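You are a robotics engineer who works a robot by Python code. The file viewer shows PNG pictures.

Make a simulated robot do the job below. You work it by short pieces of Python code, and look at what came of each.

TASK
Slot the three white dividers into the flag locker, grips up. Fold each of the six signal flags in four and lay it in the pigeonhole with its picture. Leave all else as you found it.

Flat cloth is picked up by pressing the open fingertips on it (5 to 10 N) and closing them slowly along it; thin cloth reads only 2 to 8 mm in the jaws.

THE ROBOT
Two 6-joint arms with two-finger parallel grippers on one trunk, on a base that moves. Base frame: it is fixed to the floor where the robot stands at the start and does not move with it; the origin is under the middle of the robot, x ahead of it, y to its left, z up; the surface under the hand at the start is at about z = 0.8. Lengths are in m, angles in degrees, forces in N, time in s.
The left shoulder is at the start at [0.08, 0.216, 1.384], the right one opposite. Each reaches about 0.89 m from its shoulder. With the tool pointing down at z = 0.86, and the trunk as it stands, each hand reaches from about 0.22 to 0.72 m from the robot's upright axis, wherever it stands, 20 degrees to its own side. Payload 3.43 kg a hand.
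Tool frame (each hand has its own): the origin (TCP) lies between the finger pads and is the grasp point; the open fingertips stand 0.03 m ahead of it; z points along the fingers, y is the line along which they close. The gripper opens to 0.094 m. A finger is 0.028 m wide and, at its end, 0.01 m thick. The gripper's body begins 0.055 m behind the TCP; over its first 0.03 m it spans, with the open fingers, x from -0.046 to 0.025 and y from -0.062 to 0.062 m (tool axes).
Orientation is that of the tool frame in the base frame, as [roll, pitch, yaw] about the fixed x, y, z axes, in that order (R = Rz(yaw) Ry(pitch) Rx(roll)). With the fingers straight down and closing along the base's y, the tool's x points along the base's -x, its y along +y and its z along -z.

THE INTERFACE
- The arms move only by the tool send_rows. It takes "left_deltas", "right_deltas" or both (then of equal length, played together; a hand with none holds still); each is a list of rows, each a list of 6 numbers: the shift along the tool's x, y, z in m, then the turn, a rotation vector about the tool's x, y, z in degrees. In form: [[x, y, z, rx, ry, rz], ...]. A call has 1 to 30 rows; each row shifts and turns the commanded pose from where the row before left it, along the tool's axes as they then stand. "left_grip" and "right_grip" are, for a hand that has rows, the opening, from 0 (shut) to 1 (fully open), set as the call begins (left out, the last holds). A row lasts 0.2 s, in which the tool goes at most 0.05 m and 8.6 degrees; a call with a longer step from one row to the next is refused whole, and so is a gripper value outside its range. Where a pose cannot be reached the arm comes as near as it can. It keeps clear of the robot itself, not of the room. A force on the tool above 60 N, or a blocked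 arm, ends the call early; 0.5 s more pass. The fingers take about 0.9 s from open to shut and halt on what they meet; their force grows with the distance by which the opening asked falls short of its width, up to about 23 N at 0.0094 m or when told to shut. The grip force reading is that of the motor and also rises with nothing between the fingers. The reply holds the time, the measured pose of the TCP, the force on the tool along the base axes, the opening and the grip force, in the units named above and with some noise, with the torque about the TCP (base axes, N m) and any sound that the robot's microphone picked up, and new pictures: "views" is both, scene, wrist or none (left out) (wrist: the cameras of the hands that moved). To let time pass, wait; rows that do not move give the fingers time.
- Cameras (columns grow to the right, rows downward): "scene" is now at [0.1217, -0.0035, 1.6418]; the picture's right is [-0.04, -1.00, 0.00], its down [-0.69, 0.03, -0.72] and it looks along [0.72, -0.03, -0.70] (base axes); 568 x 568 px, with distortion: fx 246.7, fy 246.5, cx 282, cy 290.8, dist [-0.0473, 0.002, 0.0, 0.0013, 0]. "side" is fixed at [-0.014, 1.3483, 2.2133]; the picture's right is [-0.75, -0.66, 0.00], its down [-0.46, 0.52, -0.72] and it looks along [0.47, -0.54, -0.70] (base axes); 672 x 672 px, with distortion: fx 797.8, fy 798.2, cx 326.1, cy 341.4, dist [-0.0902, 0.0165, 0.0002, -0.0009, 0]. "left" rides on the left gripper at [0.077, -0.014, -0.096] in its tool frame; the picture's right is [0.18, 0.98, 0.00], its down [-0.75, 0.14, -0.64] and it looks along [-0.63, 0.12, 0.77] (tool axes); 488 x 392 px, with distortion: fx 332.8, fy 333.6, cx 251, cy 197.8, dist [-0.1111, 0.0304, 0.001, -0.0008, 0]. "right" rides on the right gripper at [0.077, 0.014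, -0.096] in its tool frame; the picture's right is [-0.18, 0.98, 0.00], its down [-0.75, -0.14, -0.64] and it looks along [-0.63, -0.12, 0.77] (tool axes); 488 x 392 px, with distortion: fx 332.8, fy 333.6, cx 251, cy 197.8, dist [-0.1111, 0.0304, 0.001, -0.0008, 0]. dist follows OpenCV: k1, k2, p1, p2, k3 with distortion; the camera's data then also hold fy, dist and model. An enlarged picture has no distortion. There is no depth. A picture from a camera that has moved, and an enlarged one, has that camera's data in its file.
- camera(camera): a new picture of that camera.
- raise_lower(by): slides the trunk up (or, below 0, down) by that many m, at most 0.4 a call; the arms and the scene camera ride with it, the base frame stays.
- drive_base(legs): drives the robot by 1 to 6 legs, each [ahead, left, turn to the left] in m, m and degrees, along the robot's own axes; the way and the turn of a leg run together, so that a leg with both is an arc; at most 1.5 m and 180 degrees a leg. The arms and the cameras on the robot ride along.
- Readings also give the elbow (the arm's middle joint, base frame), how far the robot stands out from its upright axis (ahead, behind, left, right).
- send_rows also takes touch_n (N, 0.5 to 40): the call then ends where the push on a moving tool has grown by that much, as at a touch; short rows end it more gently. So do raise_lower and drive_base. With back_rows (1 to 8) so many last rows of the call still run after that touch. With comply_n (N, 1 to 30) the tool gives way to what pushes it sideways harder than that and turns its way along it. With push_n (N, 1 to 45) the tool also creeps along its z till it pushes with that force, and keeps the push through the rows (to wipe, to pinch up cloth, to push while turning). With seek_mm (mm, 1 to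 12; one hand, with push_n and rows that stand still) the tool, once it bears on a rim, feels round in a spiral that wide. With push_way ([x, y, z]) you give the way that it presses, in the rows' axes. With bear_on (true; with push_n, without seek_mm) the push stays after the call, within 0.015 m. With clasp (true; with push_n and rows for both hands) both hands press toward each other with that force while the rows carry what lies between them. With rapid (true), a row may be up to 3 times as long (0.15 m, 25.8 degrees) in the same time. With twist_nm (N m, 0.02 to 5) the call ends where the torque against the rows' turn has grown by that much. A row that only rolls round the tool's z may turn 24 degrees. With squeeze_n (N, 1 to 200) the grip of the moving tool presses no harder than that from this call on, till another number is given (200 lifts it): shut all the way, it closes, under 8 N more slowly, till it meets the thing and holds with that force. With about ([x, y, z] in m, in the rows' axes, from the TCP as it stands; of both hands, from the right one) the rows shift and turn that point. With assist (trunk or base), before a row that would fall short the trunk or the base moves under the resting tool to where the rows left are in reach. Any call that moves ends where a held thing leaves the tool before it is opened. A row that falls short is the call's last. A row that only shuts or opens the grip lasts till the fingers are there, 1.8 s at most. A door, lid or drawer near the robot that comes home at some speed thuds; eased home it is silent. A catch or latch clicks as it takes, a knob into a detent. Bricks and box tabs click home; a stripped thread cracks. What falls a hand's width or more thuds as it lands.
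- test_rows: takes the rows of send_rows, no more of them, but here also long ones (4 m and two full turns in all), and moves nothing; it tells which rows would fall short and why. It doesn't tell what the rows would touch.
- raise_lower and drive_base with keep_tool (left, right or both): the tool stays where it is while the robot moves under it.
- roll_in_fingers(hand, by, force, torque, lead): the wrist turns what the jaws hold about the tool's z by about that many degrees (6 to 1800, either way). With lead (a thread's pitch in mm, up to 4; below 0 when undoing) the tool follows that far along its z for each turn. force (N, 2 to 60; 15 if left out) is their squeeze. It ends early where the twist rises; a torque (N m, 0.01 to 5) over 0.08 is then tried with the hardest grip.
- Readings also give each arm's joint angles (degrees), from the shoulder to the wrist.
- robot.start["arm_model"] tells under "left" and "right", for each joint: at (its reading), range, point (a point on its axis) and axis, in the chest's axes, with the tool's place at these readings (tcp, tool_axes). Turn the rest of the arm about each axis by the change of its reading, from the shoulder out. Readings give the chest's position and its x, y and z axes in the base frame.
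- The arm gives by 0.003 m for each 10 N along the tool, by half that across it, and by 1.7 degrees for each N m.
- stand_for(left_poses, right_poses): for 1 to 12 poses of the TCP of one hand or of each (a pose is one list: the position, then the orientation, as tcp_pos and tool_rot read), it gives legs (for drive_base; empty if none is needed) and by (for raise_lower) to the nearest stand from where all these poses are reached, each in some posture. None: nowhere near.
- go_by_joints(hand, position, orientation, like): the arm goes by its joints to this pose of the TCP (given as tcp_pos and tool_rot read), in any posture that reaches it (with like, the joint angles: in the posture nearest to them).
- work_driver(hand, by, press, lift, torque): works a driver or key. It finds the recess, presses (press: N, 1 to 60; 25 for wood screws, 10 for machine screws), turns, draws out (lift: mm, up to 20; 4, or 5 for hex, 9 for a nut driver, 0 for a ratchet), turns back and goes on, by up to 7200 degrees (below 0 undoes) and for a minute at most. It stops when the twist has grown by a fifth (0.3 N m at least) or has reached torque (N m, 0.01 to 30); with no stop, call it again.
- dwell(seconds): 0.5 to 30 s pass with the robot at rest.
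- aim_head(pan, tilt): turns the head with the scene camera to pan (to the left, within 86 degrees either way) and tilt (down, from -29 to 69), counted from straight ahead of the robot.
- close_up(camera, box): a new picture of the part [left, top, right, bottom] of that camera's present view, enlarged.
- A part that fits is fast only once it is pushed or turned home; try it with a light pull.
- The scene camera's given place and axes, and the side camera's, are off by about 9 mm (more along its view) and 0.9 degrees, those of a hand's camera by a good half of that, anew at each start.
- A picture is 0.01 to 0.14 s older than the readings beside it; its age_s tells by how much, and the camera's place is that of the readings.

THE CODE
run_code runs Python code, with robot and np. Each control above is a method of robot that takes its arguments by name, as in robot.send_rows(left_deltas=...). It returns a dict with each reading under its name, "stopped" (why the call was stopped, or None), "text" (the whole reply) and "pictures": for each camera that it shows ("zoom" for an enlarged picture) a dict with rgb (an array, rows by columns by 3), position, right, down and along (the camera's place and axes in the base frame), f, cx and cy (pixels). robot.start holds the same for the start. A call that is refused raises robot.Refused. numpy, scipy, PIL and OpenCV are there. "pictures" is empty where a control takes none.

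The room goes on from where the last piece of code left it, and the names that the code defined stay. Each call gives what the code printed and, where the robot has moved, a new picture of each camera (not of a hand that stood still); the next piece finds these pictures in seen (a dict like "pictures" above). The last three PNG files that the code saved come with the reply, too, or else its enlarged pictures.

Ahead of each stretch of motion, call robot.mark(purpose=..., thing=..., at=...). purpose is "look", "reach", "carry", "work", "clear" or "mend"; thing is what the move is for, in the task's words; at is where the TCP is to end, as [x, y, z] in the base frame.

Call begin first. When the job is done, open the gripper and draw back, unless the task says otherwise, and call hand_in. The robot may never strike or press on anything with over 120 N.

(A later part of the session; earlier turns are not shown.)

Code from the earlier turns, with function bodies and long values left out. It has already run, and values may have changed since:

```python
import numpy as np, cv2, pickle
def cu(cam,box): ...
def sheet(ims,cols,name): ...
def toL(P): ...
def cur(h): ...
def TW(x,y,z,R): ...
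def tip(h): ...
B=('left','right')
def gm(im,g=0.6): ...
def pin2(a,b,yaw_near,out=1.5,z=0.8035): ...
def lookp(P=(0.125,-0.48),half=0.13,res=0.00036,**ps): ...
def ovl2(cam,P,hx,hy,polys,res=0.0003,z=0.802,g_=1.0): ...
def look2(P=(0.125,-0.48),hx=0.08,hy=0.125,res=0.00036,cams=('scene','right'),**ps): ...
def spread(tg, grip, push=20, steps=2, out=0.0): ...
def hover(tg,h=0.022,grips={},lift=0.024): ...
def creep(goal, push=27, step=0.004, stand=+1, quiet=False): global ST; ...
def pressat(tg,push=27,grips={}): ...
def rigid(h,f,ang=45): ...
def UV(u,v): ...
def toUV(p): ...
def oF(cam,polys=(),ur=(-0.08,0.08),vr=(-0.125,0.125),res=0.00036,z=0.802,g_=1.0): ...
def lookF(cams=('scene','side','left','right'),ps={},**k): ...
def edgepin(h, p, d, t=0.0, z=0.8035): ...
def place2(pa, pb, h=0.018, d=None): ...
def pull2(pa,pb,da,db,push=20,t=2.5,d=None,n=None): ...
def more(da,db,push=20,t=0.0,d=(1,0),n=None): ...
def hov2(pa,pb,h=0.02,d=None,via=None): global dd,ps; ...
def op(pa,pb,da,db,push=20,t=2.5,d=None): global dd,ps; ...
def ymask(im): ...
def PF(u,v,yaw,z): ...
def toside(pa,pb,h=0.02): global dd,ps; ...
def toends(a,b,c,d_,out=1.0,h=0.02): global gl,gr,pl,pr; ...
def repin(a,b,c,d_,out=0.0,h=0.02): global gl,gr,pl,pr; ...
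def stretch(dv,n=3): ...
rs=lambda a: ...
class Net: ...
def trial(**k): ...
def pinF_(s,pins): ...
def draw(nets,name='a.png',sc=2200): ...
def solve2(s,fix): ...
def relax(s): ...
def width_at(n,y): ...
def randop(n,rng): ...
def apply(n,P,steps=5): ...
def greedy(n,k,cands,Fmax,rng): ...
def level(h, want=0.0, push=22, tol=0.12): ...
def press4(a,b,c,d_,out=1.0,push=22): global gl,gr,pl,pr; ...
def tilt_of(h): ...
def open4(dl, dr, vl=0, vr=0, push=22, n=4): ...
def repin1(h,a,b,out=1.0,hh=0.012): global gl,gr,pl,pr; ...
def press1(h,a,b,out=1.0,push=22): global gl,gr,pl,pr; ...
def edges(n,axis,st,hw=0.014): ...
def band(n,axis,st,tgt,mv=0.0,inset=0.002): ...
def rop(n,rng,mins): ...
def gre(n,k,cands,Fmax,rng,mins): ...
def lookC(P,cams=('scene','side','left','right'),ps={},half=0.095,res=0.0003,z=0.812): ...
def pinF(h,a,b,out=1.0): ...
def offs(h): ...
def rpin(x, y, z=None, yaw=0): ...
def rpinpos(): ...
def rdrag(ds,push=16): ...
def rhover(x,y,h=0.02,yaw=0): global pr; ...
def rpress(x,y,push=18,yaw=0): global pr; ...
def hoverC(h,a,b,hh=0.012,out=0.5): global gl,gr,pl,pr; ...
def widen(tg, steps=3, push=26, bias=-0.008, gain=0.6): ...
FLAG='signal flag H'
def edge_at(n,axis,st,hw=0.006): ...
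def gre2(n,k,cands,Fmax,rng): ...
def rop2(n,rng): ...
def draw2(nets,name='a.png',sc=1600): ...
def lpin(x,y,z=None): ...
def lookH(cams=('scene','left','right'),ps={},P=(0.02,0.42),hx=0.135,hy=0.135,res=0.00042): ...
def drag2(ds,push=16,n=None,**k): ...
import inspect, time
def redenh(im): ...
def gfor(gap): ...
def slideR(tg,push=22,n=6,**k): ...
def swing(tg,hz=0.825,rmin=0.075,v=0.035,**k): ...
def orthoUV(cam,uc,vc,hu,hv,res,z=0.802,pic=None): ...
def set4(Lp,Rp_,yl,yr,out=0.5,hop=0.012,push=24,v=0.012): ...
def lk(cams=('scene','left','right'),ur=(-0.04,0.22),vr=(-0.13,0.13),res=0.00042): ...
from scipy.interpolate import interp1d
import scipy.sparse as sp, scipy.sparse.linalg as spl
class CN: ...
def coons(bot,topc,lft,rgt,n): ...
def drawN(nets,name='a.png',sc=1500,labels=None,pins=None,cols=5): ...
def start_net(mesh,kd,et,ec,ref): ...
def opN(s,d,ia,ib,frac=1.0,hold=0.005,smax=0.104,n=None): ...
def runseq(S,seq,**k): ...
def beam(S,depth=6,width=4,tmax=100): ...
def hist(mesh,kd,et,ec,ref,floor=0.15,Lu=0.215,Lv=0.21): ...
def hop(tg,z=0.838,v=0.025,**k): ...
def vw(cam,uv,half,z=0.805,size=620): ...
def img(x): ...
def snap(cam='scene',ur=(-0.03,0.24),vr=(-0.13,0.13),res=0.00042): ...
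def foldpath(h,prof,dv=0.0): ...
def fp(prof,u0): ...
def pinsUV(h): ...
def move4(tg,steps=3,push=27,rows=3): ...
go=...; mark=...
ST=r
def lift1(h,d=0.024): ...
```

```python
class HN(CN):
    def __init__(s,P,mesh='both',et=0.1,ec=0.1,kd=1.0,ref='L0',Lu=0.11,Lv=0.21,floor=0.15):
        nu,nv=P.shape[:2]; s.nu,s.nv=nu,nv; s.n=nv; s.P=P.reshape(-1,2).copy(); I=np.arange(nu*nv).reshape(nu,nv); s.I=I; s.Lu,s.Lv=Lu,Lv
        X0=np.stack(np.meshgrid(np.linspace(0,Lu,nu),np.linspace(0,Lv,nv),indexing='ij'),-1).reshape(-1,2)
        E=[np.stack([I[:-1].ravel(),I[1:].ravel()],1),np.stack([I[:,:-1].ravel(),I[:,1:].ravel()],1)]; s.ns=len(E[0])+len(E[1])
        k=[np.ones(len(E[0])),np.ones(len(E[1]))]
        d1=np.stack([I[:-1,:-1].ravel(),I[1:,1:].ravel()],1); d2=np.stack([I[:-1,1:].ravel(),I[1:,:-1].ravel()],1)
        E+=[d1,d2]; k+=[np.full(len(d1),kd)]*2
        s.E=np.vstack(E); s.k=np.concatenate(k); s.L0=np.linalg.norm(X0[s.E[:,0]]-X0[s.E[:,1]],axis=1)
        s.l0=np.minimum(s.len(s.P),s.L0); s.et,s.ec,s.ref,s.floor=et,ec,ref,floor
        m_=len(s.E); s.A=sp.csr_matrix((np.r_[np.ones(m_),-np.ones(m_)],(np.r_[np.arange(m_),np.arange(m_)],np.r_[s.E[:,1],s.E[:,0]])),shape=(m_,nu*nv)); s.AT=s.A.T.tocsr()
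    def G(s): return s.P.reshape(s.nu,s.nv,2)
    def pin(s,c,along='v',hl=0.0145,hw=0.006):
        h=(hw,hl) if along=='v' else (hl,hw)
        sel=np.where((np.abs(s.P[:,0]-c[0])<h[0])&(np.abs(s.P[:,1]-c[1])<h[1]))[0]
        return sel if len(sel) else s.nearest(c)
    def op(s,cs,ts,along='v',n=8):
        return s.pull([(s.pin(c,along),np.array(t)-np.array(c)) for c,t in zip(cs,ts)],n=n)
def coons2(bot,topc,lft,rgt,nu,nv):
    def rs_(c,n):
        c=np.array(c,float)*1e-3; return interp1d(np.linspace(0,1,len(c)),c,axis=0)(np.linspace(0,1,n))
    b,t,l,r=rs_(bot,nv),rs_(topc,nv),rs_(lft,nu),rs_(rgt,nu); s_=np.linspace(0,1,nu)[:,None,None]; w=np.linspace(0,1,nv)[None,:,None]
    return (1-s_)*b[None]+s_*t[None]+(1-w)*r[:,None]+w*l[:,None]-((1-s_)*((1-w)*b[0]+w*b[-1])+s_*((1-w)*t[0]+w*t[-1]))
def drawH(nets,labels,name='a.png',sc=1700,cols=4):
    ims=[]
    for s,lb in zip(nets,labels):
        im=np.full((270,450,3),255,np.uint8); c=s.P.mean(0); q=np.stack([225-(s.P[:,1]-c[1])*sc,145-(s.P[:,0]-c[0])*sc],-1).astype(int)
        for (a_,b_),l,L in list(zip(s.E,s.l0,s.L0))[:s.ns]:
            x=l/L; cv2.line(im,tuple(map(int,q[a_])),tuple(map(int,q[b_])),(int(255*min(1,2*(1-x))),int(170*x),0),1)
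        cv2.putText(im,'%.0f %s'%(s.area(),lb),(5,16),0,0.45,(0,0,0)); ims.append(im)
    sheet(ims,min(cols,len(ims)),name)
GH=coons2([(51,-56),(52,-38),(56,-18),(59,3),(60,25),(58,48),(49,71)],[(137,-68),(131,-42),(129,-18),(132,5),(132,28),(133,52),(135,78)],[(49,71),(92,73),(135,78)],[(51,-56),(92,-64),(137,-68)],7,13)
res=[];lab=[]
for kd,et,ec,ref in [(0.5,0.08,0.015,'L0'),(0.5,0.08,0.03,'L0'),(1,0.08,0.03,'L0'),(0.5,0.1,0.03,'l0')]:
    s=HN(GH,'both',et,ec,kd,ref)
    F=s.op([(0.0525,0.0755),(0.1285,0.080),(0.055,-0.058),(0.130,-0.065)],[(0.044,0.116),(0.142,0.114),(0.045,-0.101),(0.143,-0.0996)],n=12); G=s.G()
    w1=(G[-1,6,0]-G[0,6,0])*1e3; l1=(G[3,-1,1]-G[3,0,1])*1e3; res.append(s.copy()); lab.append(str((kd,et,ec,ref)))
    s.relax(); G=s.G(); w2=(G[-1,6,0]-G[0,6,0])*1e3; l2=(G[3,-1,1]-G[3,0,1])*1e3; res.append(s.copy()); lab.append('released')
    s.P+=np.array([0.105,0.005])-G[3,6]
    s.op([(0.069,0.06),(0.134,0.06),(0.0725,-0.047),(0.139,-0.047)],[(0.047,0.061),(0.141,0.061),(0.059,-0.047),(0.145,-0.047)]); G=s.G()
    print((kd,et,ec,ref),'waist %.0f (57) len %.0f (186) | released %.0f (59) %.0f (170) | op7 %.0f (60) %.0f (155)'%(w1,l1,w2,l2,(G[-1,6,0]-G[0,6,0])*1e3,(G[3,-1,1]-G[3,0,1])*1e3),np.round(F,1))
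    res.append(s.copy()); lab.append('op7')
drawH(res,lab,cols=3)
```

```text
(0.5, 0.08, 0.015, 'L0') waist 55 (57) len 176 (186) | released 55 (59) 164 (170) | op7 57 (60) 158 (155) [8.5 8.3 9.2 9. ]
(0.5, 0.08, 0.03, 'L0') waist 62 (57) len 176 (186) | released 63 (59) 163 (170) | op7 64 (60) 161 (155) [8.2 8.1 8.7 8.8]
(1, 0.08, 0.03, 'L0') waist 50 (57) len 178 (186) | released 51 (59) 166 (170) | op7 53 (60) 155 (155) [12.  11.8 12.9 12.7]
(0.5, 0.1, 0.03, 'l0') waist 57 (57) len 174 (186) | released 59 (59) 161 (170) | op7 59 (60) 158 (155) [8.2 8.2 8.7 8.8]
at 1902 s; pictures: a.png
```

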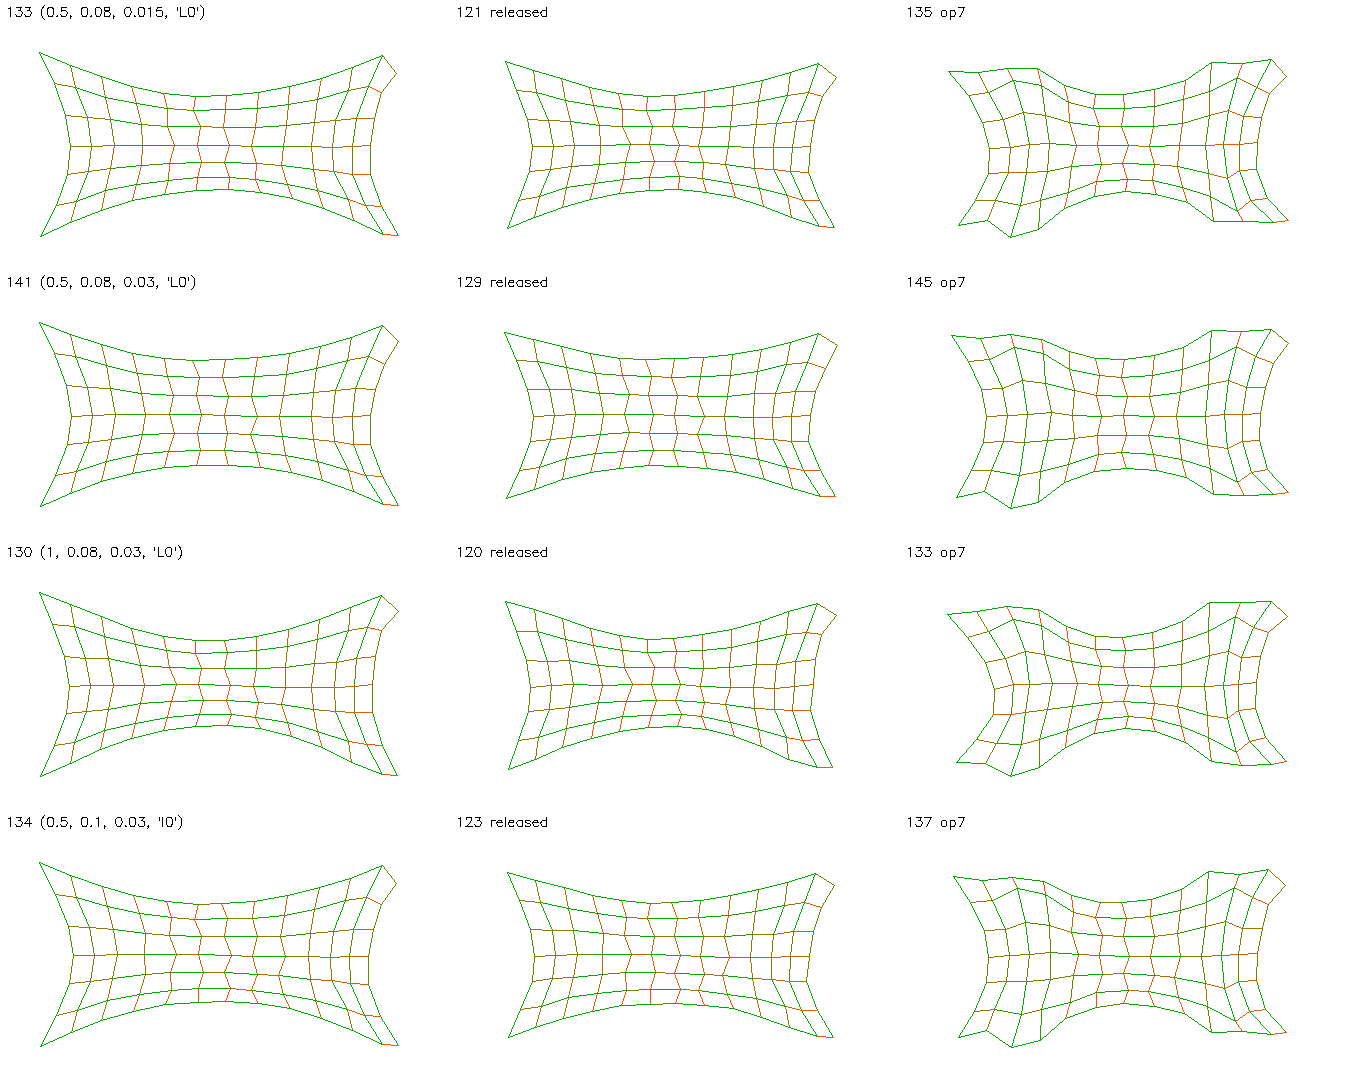

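```python
s=HN(GH,'both',0.08,0.02,0.5,'L0',Lv=0.215)
s.op([(0.0525,0.0755),(0.1285,0.080),(0.055,-0.058),(0.130,-0.065)],[(0.044,0.116),(0.142,0.114),(0.045,-0.101),(0.143,-0.0996)],n=12); s.relax()
s.P+=np.array([0.105,0.005])-s.G()[3,6]
cs=[(0.069,0.06),(0.134,0.06),(0.0725,-0.047),(0.139,-0.047)]; held7=[s.pin(c) for c in cs]
s.op(cs,[(0.047,0.061),(0.141,0.061),(0.059,-0.047),(0.145,-0.047)]); S7=s
def span(s,v):
    G=s.G(); a_=G[0]; b_=G[-1]
    f=lambda c:np.interp(v,np.sort(c[:,1]),c[np.argsort(c[:,1]),0])
    return f(a_),f(b_)
def drive(s,sets,D,Fmax,nmax=14,step=0.003):
    """move pins along D in small steps until a pin's force passes Fmax"""
    n=max(2,int(np.ceil(np.abs(D).max()/step))); done=0
    for i in range(n):
        t=s.copy(); F=s.pull([(p,d/n) for p,d in zip(sets,D)],n=1)
        if max(F)>Fmax: s.P,s.l0=t.P,t.l0; break
        done+=1
    return done/n
def opH(s,hands,Fmax=16,ov=0.002):
    """hands: list of (v, mode, dv); mode 'full' = pins on both long edges, opened to 0.104; a number = pins that far apart about the middle of a side edge"""
    s=s.copy(); sets=[];D=[];cs=[]
    for v,mode,dv in hands:
        G=s.G()
        if v in('L','R'):
            col=G[:,-1] if v=='L' else G[:,0]; sg=1 if v=='L' else -1
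            i0,i1=mode; c=[col[i0]+np.array([0,sg*0.006]),col[i1]+np.array([0,sg*0.006])]
            g=np.linalg.norm(c[1]-c[0]); gt=min(0.104,max(g,(i1-i0)/6*s.Lu*1.0))
            if g>0.106: return None
        else:
            a_,b_=span(s,v); c=[np.array([a_+ov,v]),np.array([b_-ov,v])]; g=c[1][0]-c[0][0]; gt=max(g,min(0.104,mode))
        for k,sg in ((0,-1),(1,1)):
            sets.append(s.pin(c[k])); D.append(np.array([sg*(gt-g)/2,dv])); cs.append(c[k])
    if len(hands)==2:
        if min(abs(cs[0][1]-cs[2][1]),abs(cs[1][1]-cs[3][1]))<0.103: return None
    al=np.concatenate(sets)
    if len(set(al))<len(al): return None
    D=np.array(D); fr=drive(s,sets,D,Fmax)
    if fr==1 and len(hands)==2:
        D2=np.array([[0,np.sign(h[2])*0.02] for h in hands for _ in (0,1)]); fr+=drive(s,sets,D2,Fmax,step=0.002)
    s.relax(); s.P-=s.P.mean(0); s.fr=fr
    return s
# what the present pins can still win
out=[];lab=[]
for Fm in (12,16,20):
    t=S7.copy(); drive(t,held7,np.array([[-0.003,0.004],[0.003,0.004],[-0.008,-0.004],[0.008,-0.004]]),Fm); fr=drive(t,held7,np.array([[0,0.02],[0,0.02],[0,-0.02],[0,-0.02]]),Fm,step=0.002); a0=t.area(); t.relax(); t.P-=t.P.mean(0)
    print(Fm,'apart',round(0.008+fr*0.04,3),round(a0),round(t.area())); out.append(t); lab.append('cont F%d'%Fm)
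S8=out[1]
def cands(s):
    G=s.G(); vl=G[:,-1,1].mean(); vr=G[:,0,1].mean(); C_=[]
    for v in np.arange(-0.06,0.061,0.015): C_.append([(v,0.104,0)])
    for m_ in ((0,6),(1,5),(2,4)):
        for dv in (0.005,0.015):
            for v in (-0.045,-0.03,-0.015,0.0): C_.append([('L',m_,dv),(v,0.104,-dv)]); C_.append([(-v,0.104,dv),('R',m_,-dv)])
            C_.append([('L',m_,dv),('R',m_,-dv)])
    for v in (-0.075,-0.065,-0.053,-0.04,-0.03): C_.append([(v+0.106,0.104,0.005),(v,0.104,-0.005)])
    return C_
def beamH(S,depth,width=2,Fmax=16,tmax=90):
    t0=time.time(); Bm=[(S,[],[S])]
    for d_ in range(depth):
        c=[]
        for s,seq,hs in Bm:
            for o in cands(s):
                r=opH(s,o,Fmax)
                if r is not None: c.append((r.area(),r,seq+[o],hs+[r]))
        c.sort(key=lambda x:-x[0]); Bm=[x[1:] for x in c[:width]]
        print(d_+1,[round(x[0]) for x in c[:5]],Bm[0][1][-1],round(time.time()-t0))
        if time.time()-t0>tmax: break
    return Bm
Bm=beamH(S8,5)
fmt=lambda o:' '.join(str(tuple(round(float(x),3) if not isinstance(x,(str,tuple)) else x for x in h)) for h in o)
drawH(out+Bm[0][2][1:],lab+[fmt(o) for o in Bm[0][1]],cols=3)
```

```text
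12 apart 0.016 142 130
16 apart 0.012 145 131
20 apart 0.024 159 141
1 [150, 149, 148, 148, 148] [(0.03, 0.104, 0.015), ('R', (1, 5), -0.015)] 7
2 [166, 165, 165, 165, 165] [('L', (0, 6), 0.005), (-0.015, 0.104, -0.005)] 19
3 [179, 174, 174, 173, 171] [(0.053, 0.104, 0.005), (-0.053, 0.104, -0.005)] 31
4 [185, 184, 183, 182, 182] [(0.03, 0.104, 0.005), ('R', (0, 6), -0.005)] 43
5 [189, 189, 188, 188, 188] [('L', (0, 6), 0.015), (-0.045, 0.104, -0.015)] 53
at 1902 s; pictures: a.png
```

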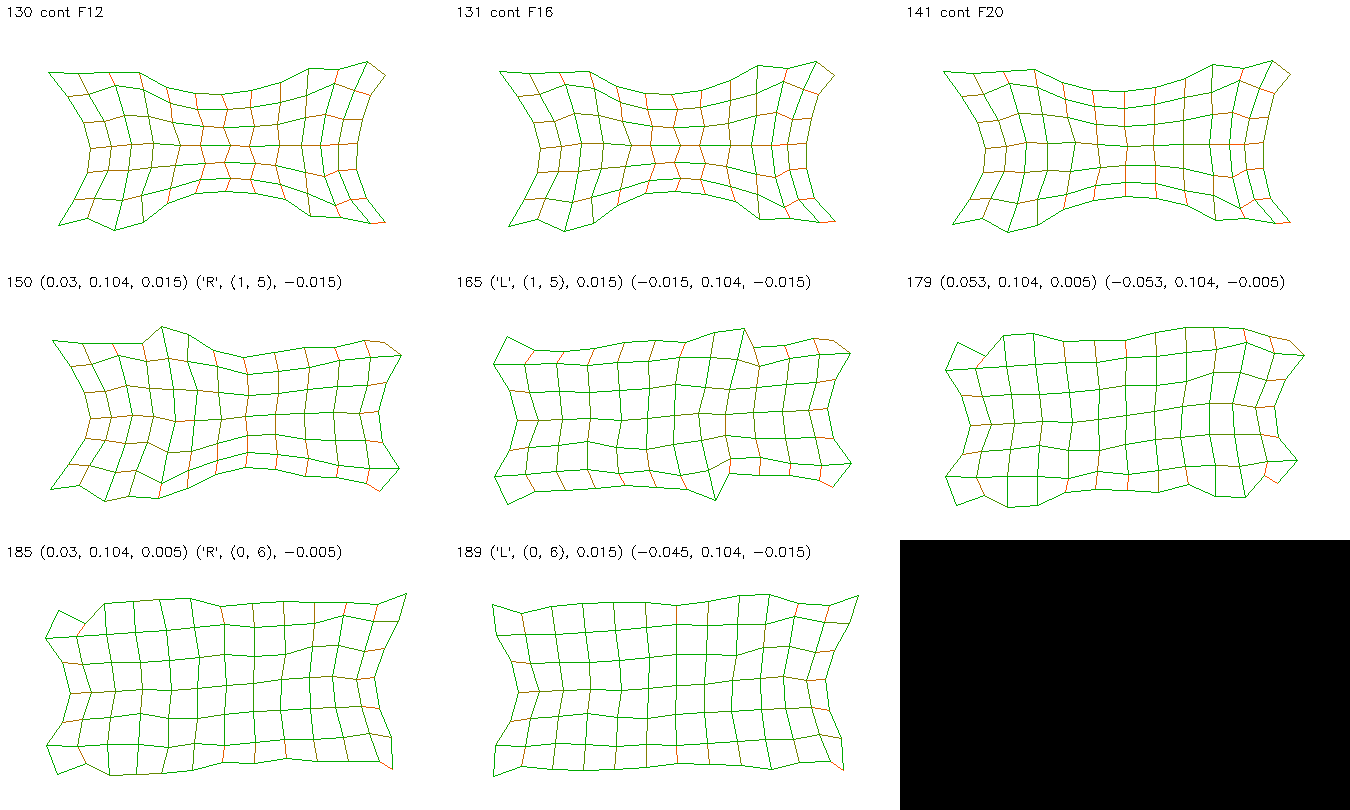

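```python
widen({'left':(0.004,0.0,0.011),'right':(0.013,0.0,-0.012)},steps=3,push=33,bias=-0.004)
print([pinsUV(h) for h in B])
lk(ur=(0.02,0.18),vr=(-0.115,0.125),res=0.00037)
```

```text
left F [ -2.5 -11.4  33.1] off -0.001 tilt -0.10 [0.0464 0.4789 0.8009] 0.0844
right F [ 9.8  5.  31.5] off -0.010 tilt 0.00 [0.0063 0.3755 0.8011] 0.0782
left F [ -5.  -15.3  31.7] off 0.000 tilt -0.10 [0.0466 0.4821 0.8009] 0.0852
right F [10.4 11.1 31.7] off -0.013 tilt 0.00 [0.0027 0.374  0.8012] 0.0824
left F [ -4.1 -17.4  33. ] off -0.010 tilt -0.10 [0.0473 0.4851 0.8009] 0.0872
right F [ 9.6 12.3 32.3] off -0.009 tilt 0.00 [-0.0015  0.372   0.8012] 0.087
[(array([0.0398, 0.0686]), array([0.137 , 0.0693])), (array([ 0.0435, -0.0546]), array([ 0.1405, -0.0537]))]
at 1905 s; pictures: scene, right, left, side, b.png
```

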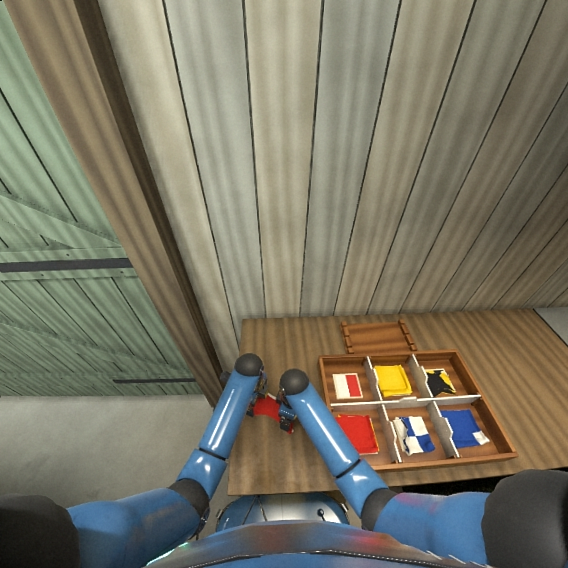

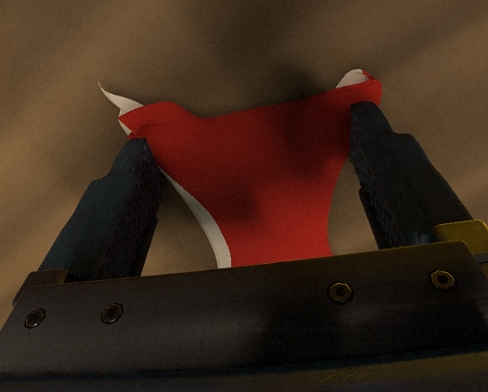

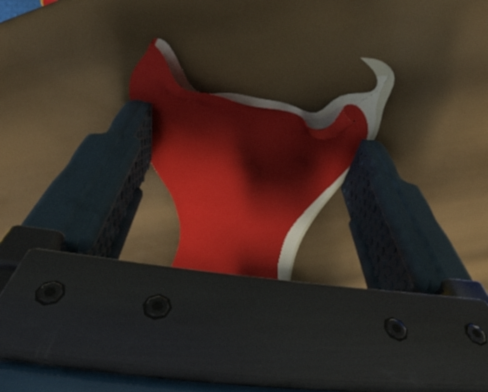

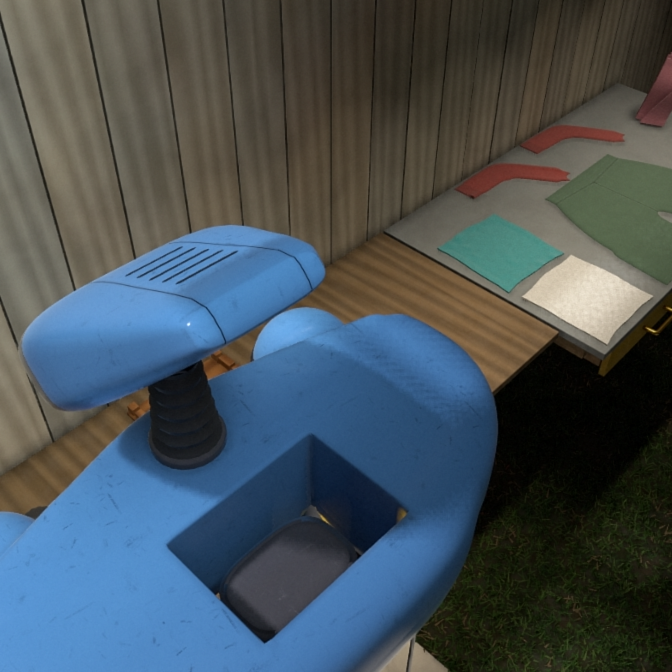

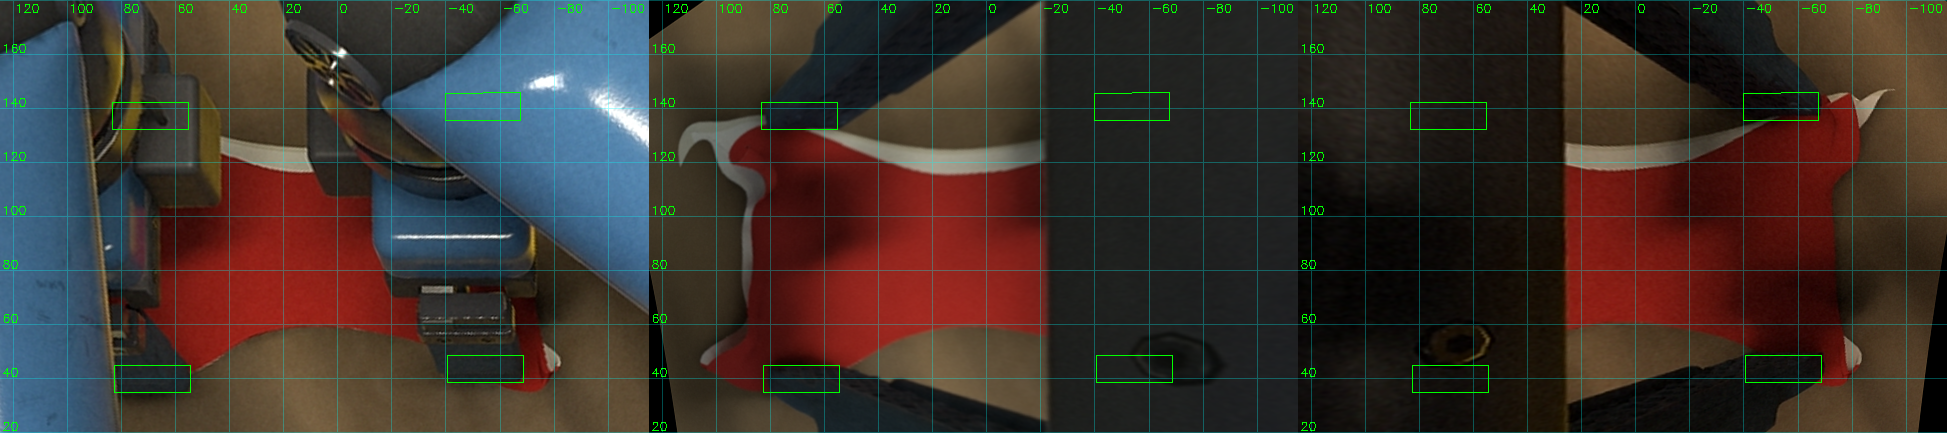

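```python
def liftB(d=0.030):
    t=tip('left'); mark('reach',FLAG,(t[0],t[1],0.845))
    go({h:[TW(*(tip(h)+np.array([0,0,d])),cur(h)[1])] for h in B},n=2,pad=2,quiet=True)
    print('lifted',[(np.round(toUV(tip(h)),4),round(tip(h)[2],4)) for h in B],ST['stopped'])
def hov4(Lp,Rp_,z=0.815,out=0.0,v=0.012,yl=-115,yr=65):
    ws={};gs={}
    for h,pp_,yn in (('left',Lp,yl),('right',Rp_,yr)):
        if pp_ is None: continue
        w,g,y=pin2(UV(*pp_[0]),UV(*pp_[1]),yn,out=out,z=z); ws[h]=[w]; gs[h+'_grip']=min(1,g)
    mark('reach',FLAG,toL(list(ws.values())[0][0][0]))
    go(ws,v=v,quiet=True,**gs); print(ST['stopped'],[(round(tip(h)[2],4),np.round(pinsUV(h),4).tolist()) for h in ws])
liftB(0.032)
hov4(((0.060,0.036),(0.120,0.036)),((0.058,-0.085),(0.122,-0.085)),z=0.817)
lk(ur=(0.02,0.18),vr=(-0.115,0.125),res=0.00037)
```

```text
lifted [(array([0.0843, 0.0758]), np.float64(0.8144)), (array([ 0.089 , -0.0628]), np.float64(0.8179))] None
None [(np.float64(0.8166), [[0.0597, 0.0357], [0.1199, 0.0357]]), (np.float64(0.8166), [[0.0584, -0.0845], [0.122, -0.0843]])]
at 1908 s; pictures: scene, right, left, side, b.png
```

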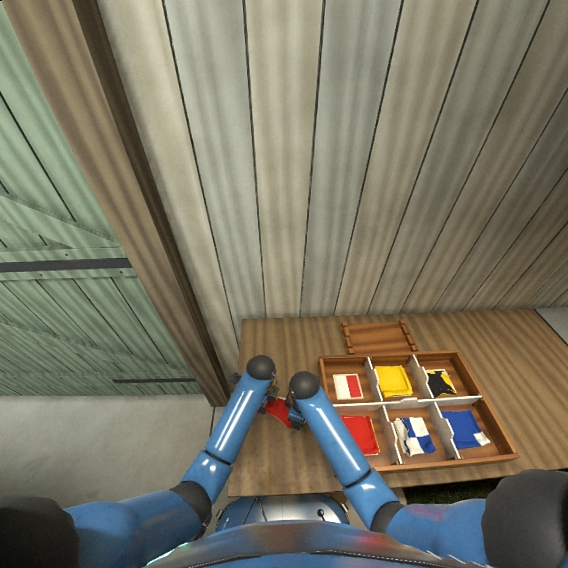

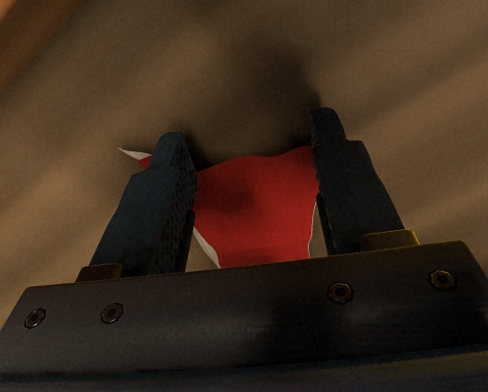

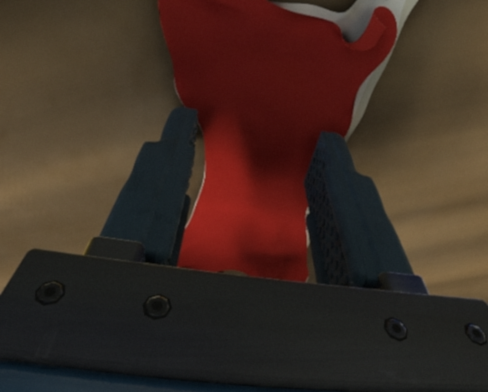

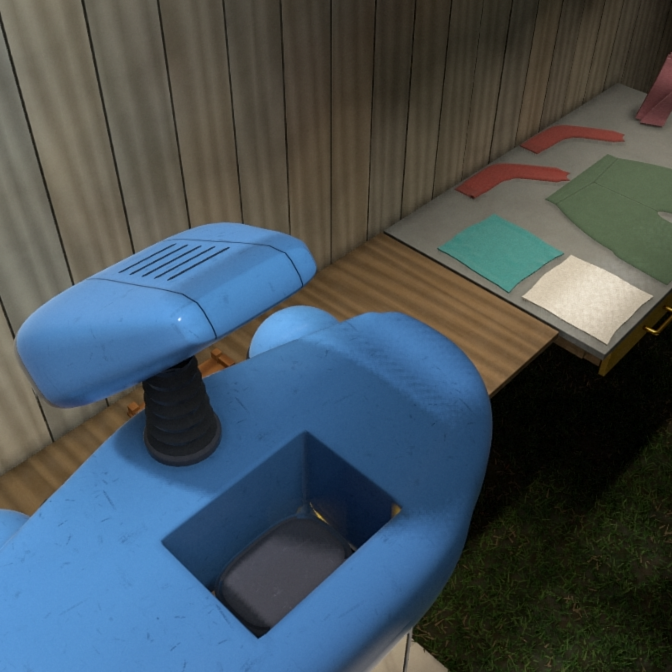

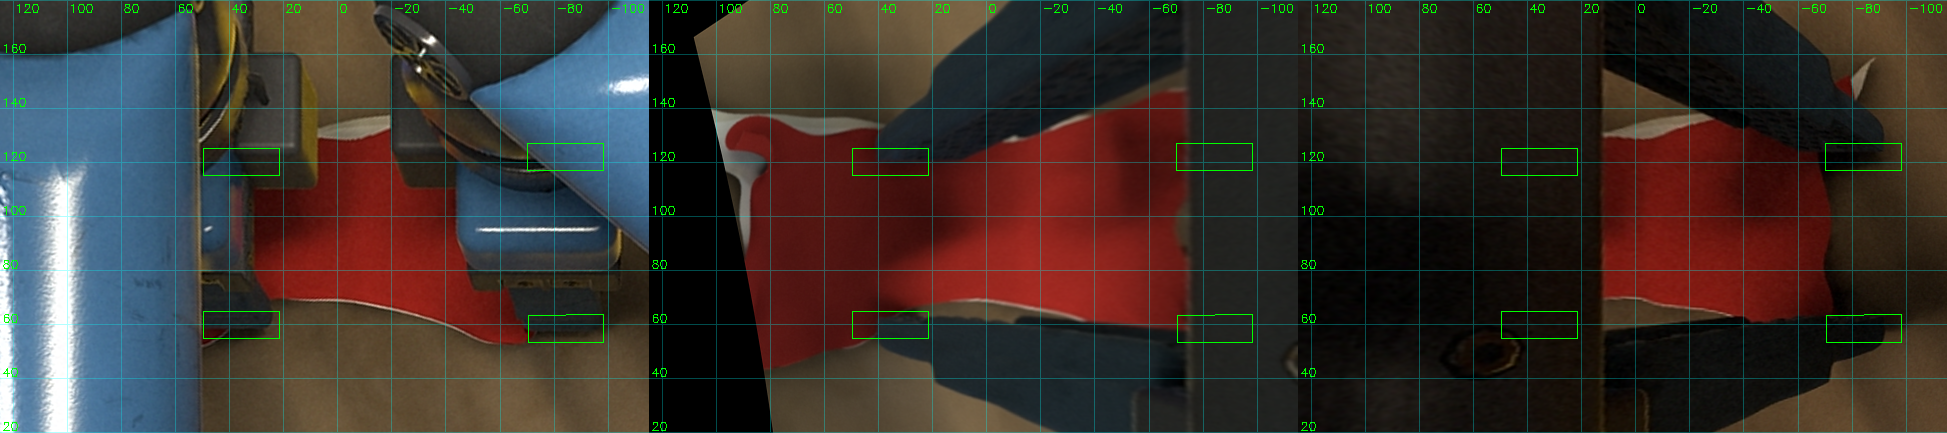

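```python
set4(((0.067,0.0335),(0.1265,0.0335)),((0.065,-0.0725),(0.129,-0.072)),-115,65,out=0.3,push=28,hop=0.012,v=0.007)
widen({'left':(0,0,0.001),'right':(0,0,-0.001)},steps=1,push=28,bias=-0.004)
move4({'left':((0.055,0.042),(0.137,0.042)),'right':((0.061,-0.082),(0.132,-0.082))},steps=3,push=30)
lk(ur=(0.02,0.18),vr=(-0.115,0.125),res=0.00037)
```

```text
left gap 0.0495 yaw -115.0
right gap 0.054 yaw 65.4
None [('left', [-0.9, 1.6, -0.7]), ('right', [3.0, -0.9, 0.2])]
left F [-0.2  6.5 30.7] load share to the far/left finger -0.47 tilt -0.00 tip [0.0403 0.4489 0.801 ] gap 0.0494
right F [ 2.4 -7.6 28.8] load share to the far/left finger -0.88 tilt -0.00 tip [-0.0045  0.3537  0.8011] gap 0.0532
left F [-1.5  4.  28.4] off -0.010 tilt -0.00 [0.0403 0.4489 0.801 ] 0.0494
right F [ 3.7 -4.1 27.3] off -0.022 tilt 0.00 [-0.0046  0.3536  0.8011] 0.0532
left F [ -1.  -10.1  27.7] load share to the far/left finger -0.46 tilt -0.20 tip [0.044  0.4538 0.8008] gap 0.0706
   pins [[0.0583, 0.0391], [0.1389, 0.0393]]
right F [ 7.   8.2 31.2] load share to the far/left finger -0.42 tilt 0.00 tip [-0.0062  0.3493  0.801 ] gap 0.0594
   pins [[0.0626, -0.0767], [0.132, -0.0768]]
at 1916 s; pictures: scene, right, left, side, b.png
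```

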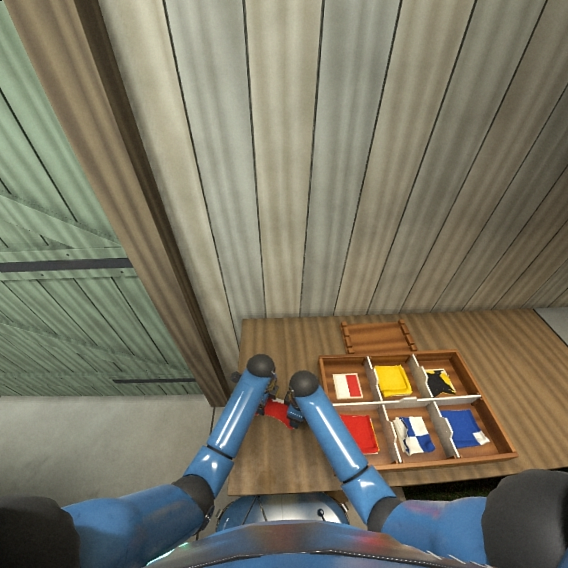

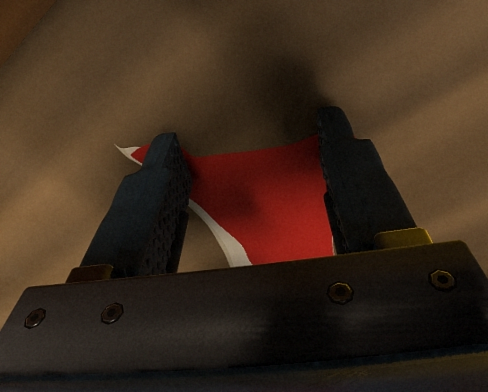

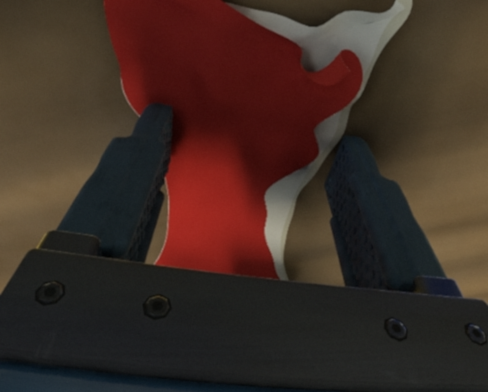

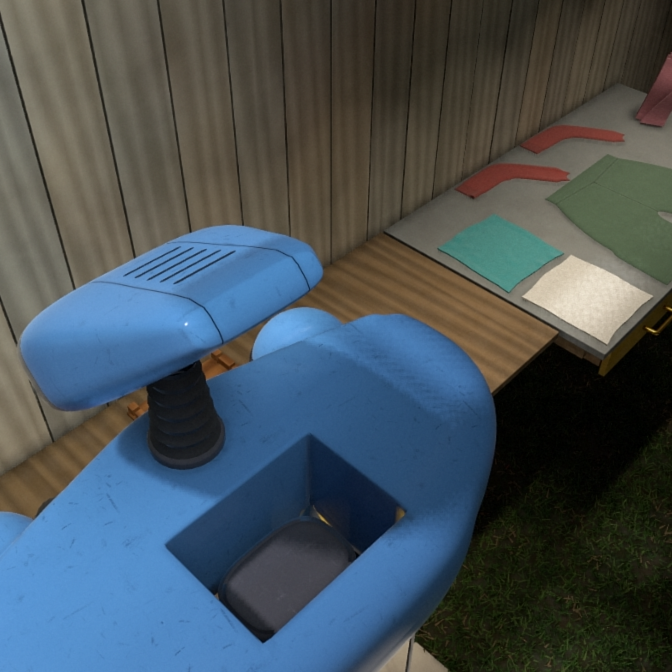

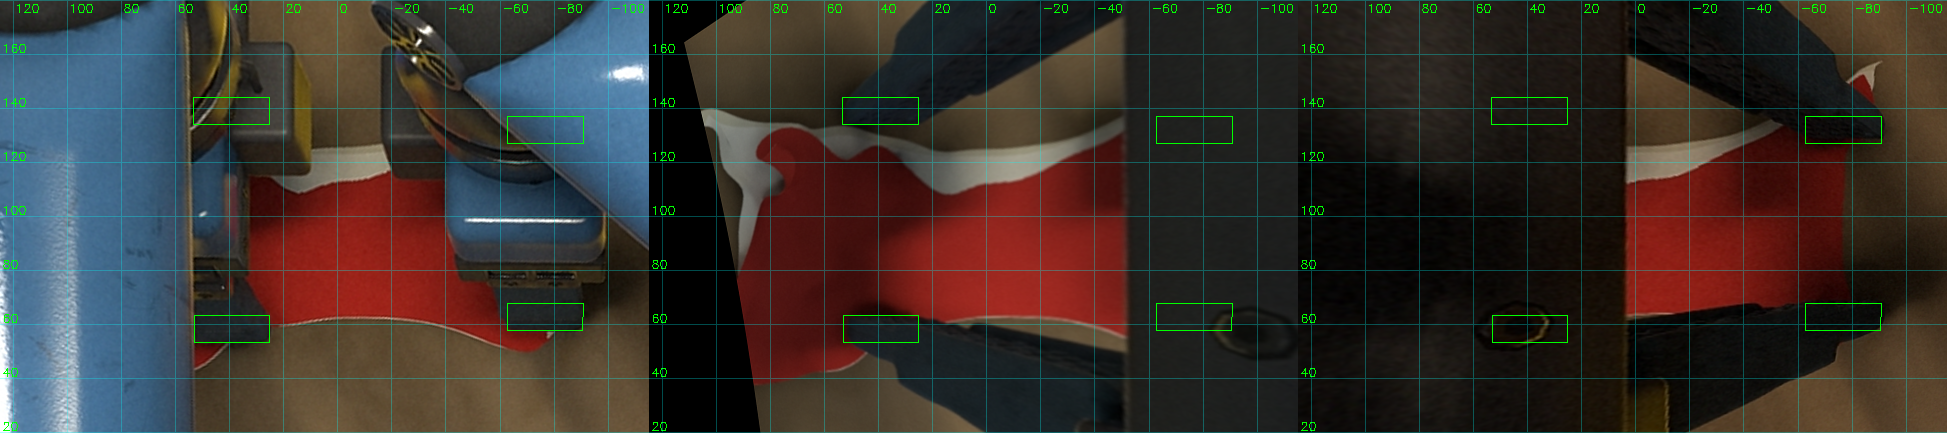

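```python
lift1('left',0.028)
hov4(((0.064,0.030),(0.111,0.030)),None,z=0.814,v=0.008)
lk(ur=(0.02,0.18),vr=(-0.115,0.125),res=0.00037)
```

```text
left lifted [0.0429 0.4589 0.814 ] None
None [(np.float64(0.8138), [[0.0641, 0.0294], [0.1107, 0.0292]])]
at 1918 s; pictures: scene, left, side, b.png
```

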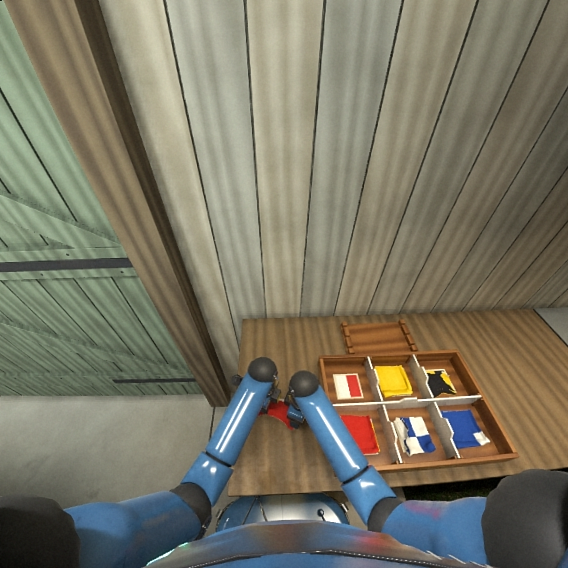

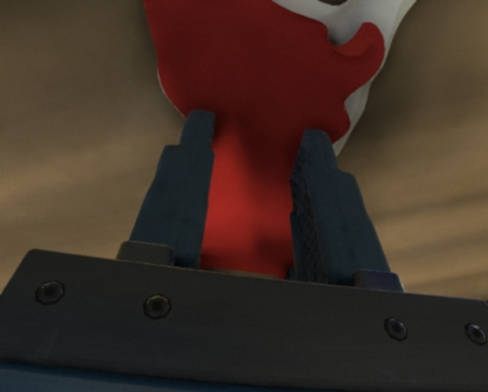

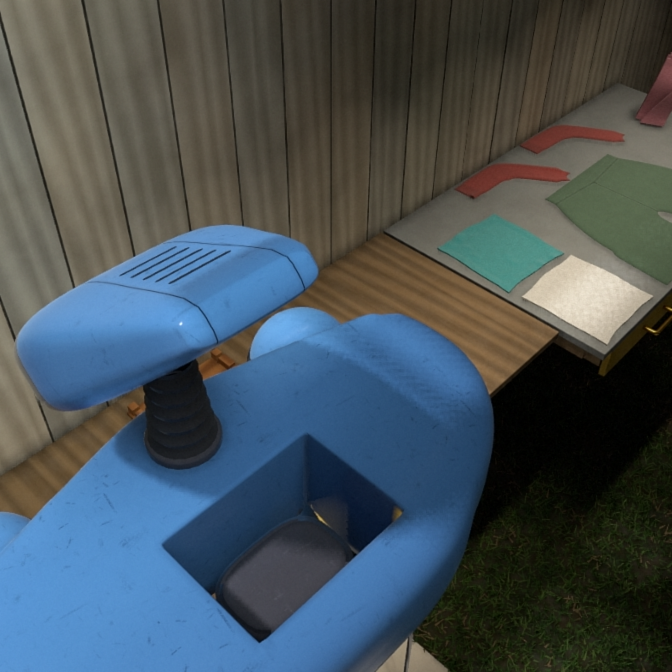

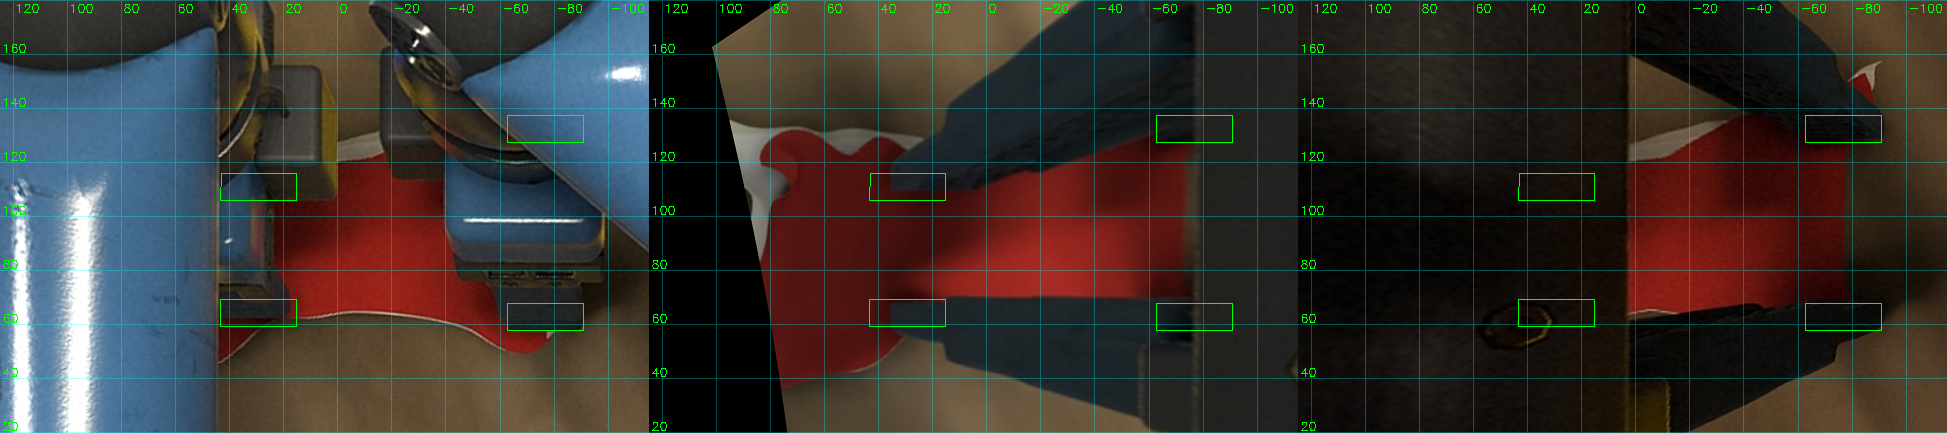

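```python
set4(((0.064,0.0295),(0.1165,0.0295)),None,-115,65,out=0.0,push=30,hop=0.011,v=0.007)
widen({'left':(0,0,0.001),'right':(0,0,-0.001)},steps=1,push=31,bias=0.002)
widen({'left':(0.022,0.0,0.007),'right':(0.006,-0.002,-0.006)},steps=3,push=32,bias=-0.002)
print([pinsUV(h) for h in B])
lk(ur=(0.02,0.18),vr=(-0.115,0.125),res=0.00037)
```

```text
left gap 0.0425 yaw -115.0
None [('left', [0.3, 1.6, -0.7])]
left F [-2.8  4.9 29.7] load share to the far/left finger -0.16 tilt -0.10 tip [0.0331 0.4487 0.801 ] gap 0.0424
left F [-3.4  2.2 28.8] off -0.008 tilt -0.10 [0.0332 0.4487 0.801 ] 0.0424
right F [ 7.2  6.4 31.1] off -0.013 tilt -0.10 [-0.0071  0.3486  0.801 ] 0.0602
left F [ 2.2 -6.1 29.4] off -0.021 tilt -0.00 [0.0342 0.4487 0.801 ] 0.0484
right F [ 9.1  8.4 30.9] off -0.007 tilt -0.10 [-0.0083  0.3469  0.801 ] 0.062
left F [-0.3 -8.5 31. ] off -0.004 tilt -0.10 [0.0319 0.4515 0.801 ] 0.0562
right F [10.   8.7 31.7] off -0.006 tilt -0.10 [-0.0097  0.3457  0.801 ] 0.0622
left F [ -1.4 -10.2  30.5] off 0.009 tilt -0.10 [0.0294 0.454  0.8009] 0.0632
right F [ 8.9  9.9 32.1] off -0.001 tilt -0.10 [-0.0109  0.345   0.801 ] 0.0636
[(array([0.0488, 0.0333]), array([0.122, 0.033])), (array([ 0.0581, -0.0827]), array([ 0.1317, -0.0825]))]
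at 1923 s; pictures: scene, right, left, side, b.png
```

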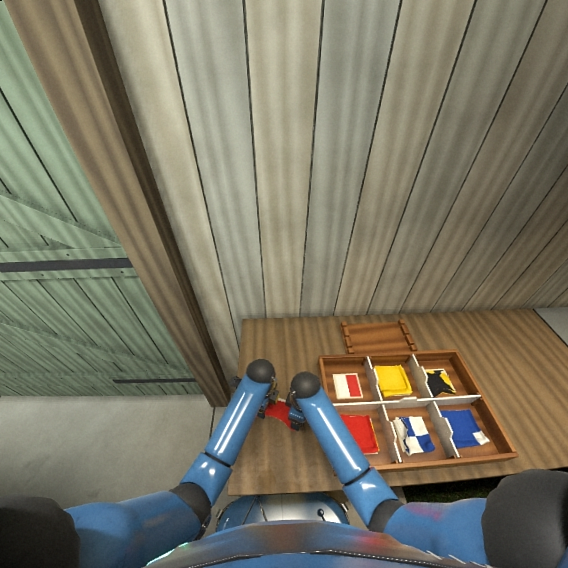

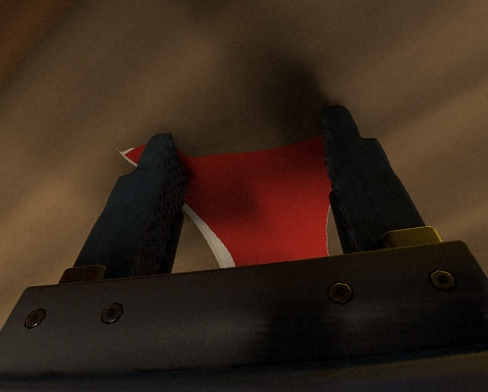

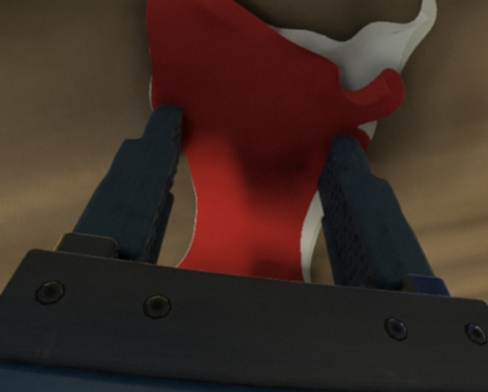

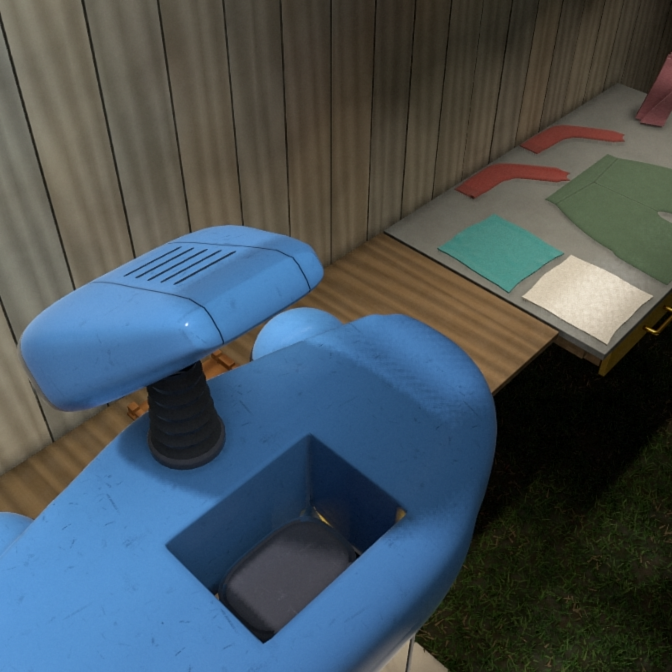

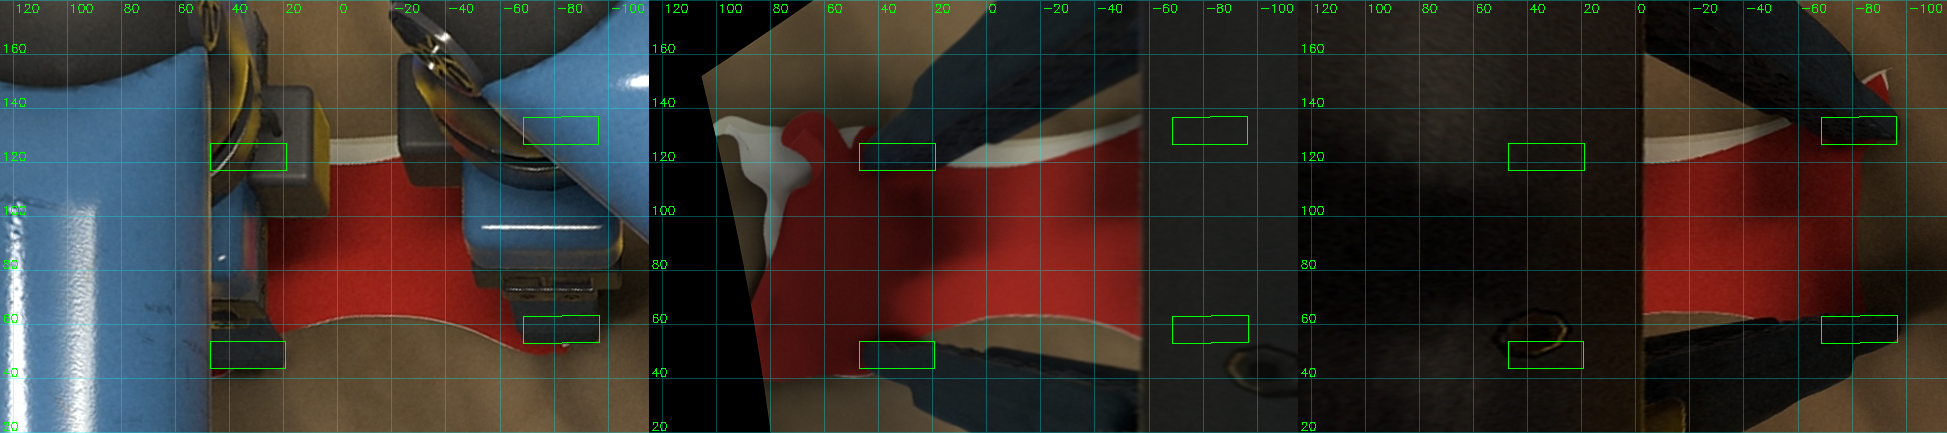

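```python
liftB(0.033)
hov4(((0.050,0.098),(0.125,0.098)),((0.068,-0.020),(0.118,-0.020)),z=0.819,out=1.3,v=0.014)
lk(ur=(0.02,0.18),vr=(-0.115,0.125),res=0.00037)
i1=img(cu('left',[150,90,370,270])); sheet([cv2.resize(gm(i1,0.6),(880,720))],1,'c.png')
```

```text
lifted [(array([0.0791, 0.0379]), np.float64(0.8185)), (array([ 0.093 , -0.0899]), np.float64(0.8184))] None
None [(np.float64(0.8183), [[0.0501, 0.0985], [0.1253, 0.0986]]), (np.float64(0.8187), [[0.0677, -0.0196], [0.1179, -0.0195]])]
at 1927 s; pictures: scene, right, left, side, b.png, c.png
```

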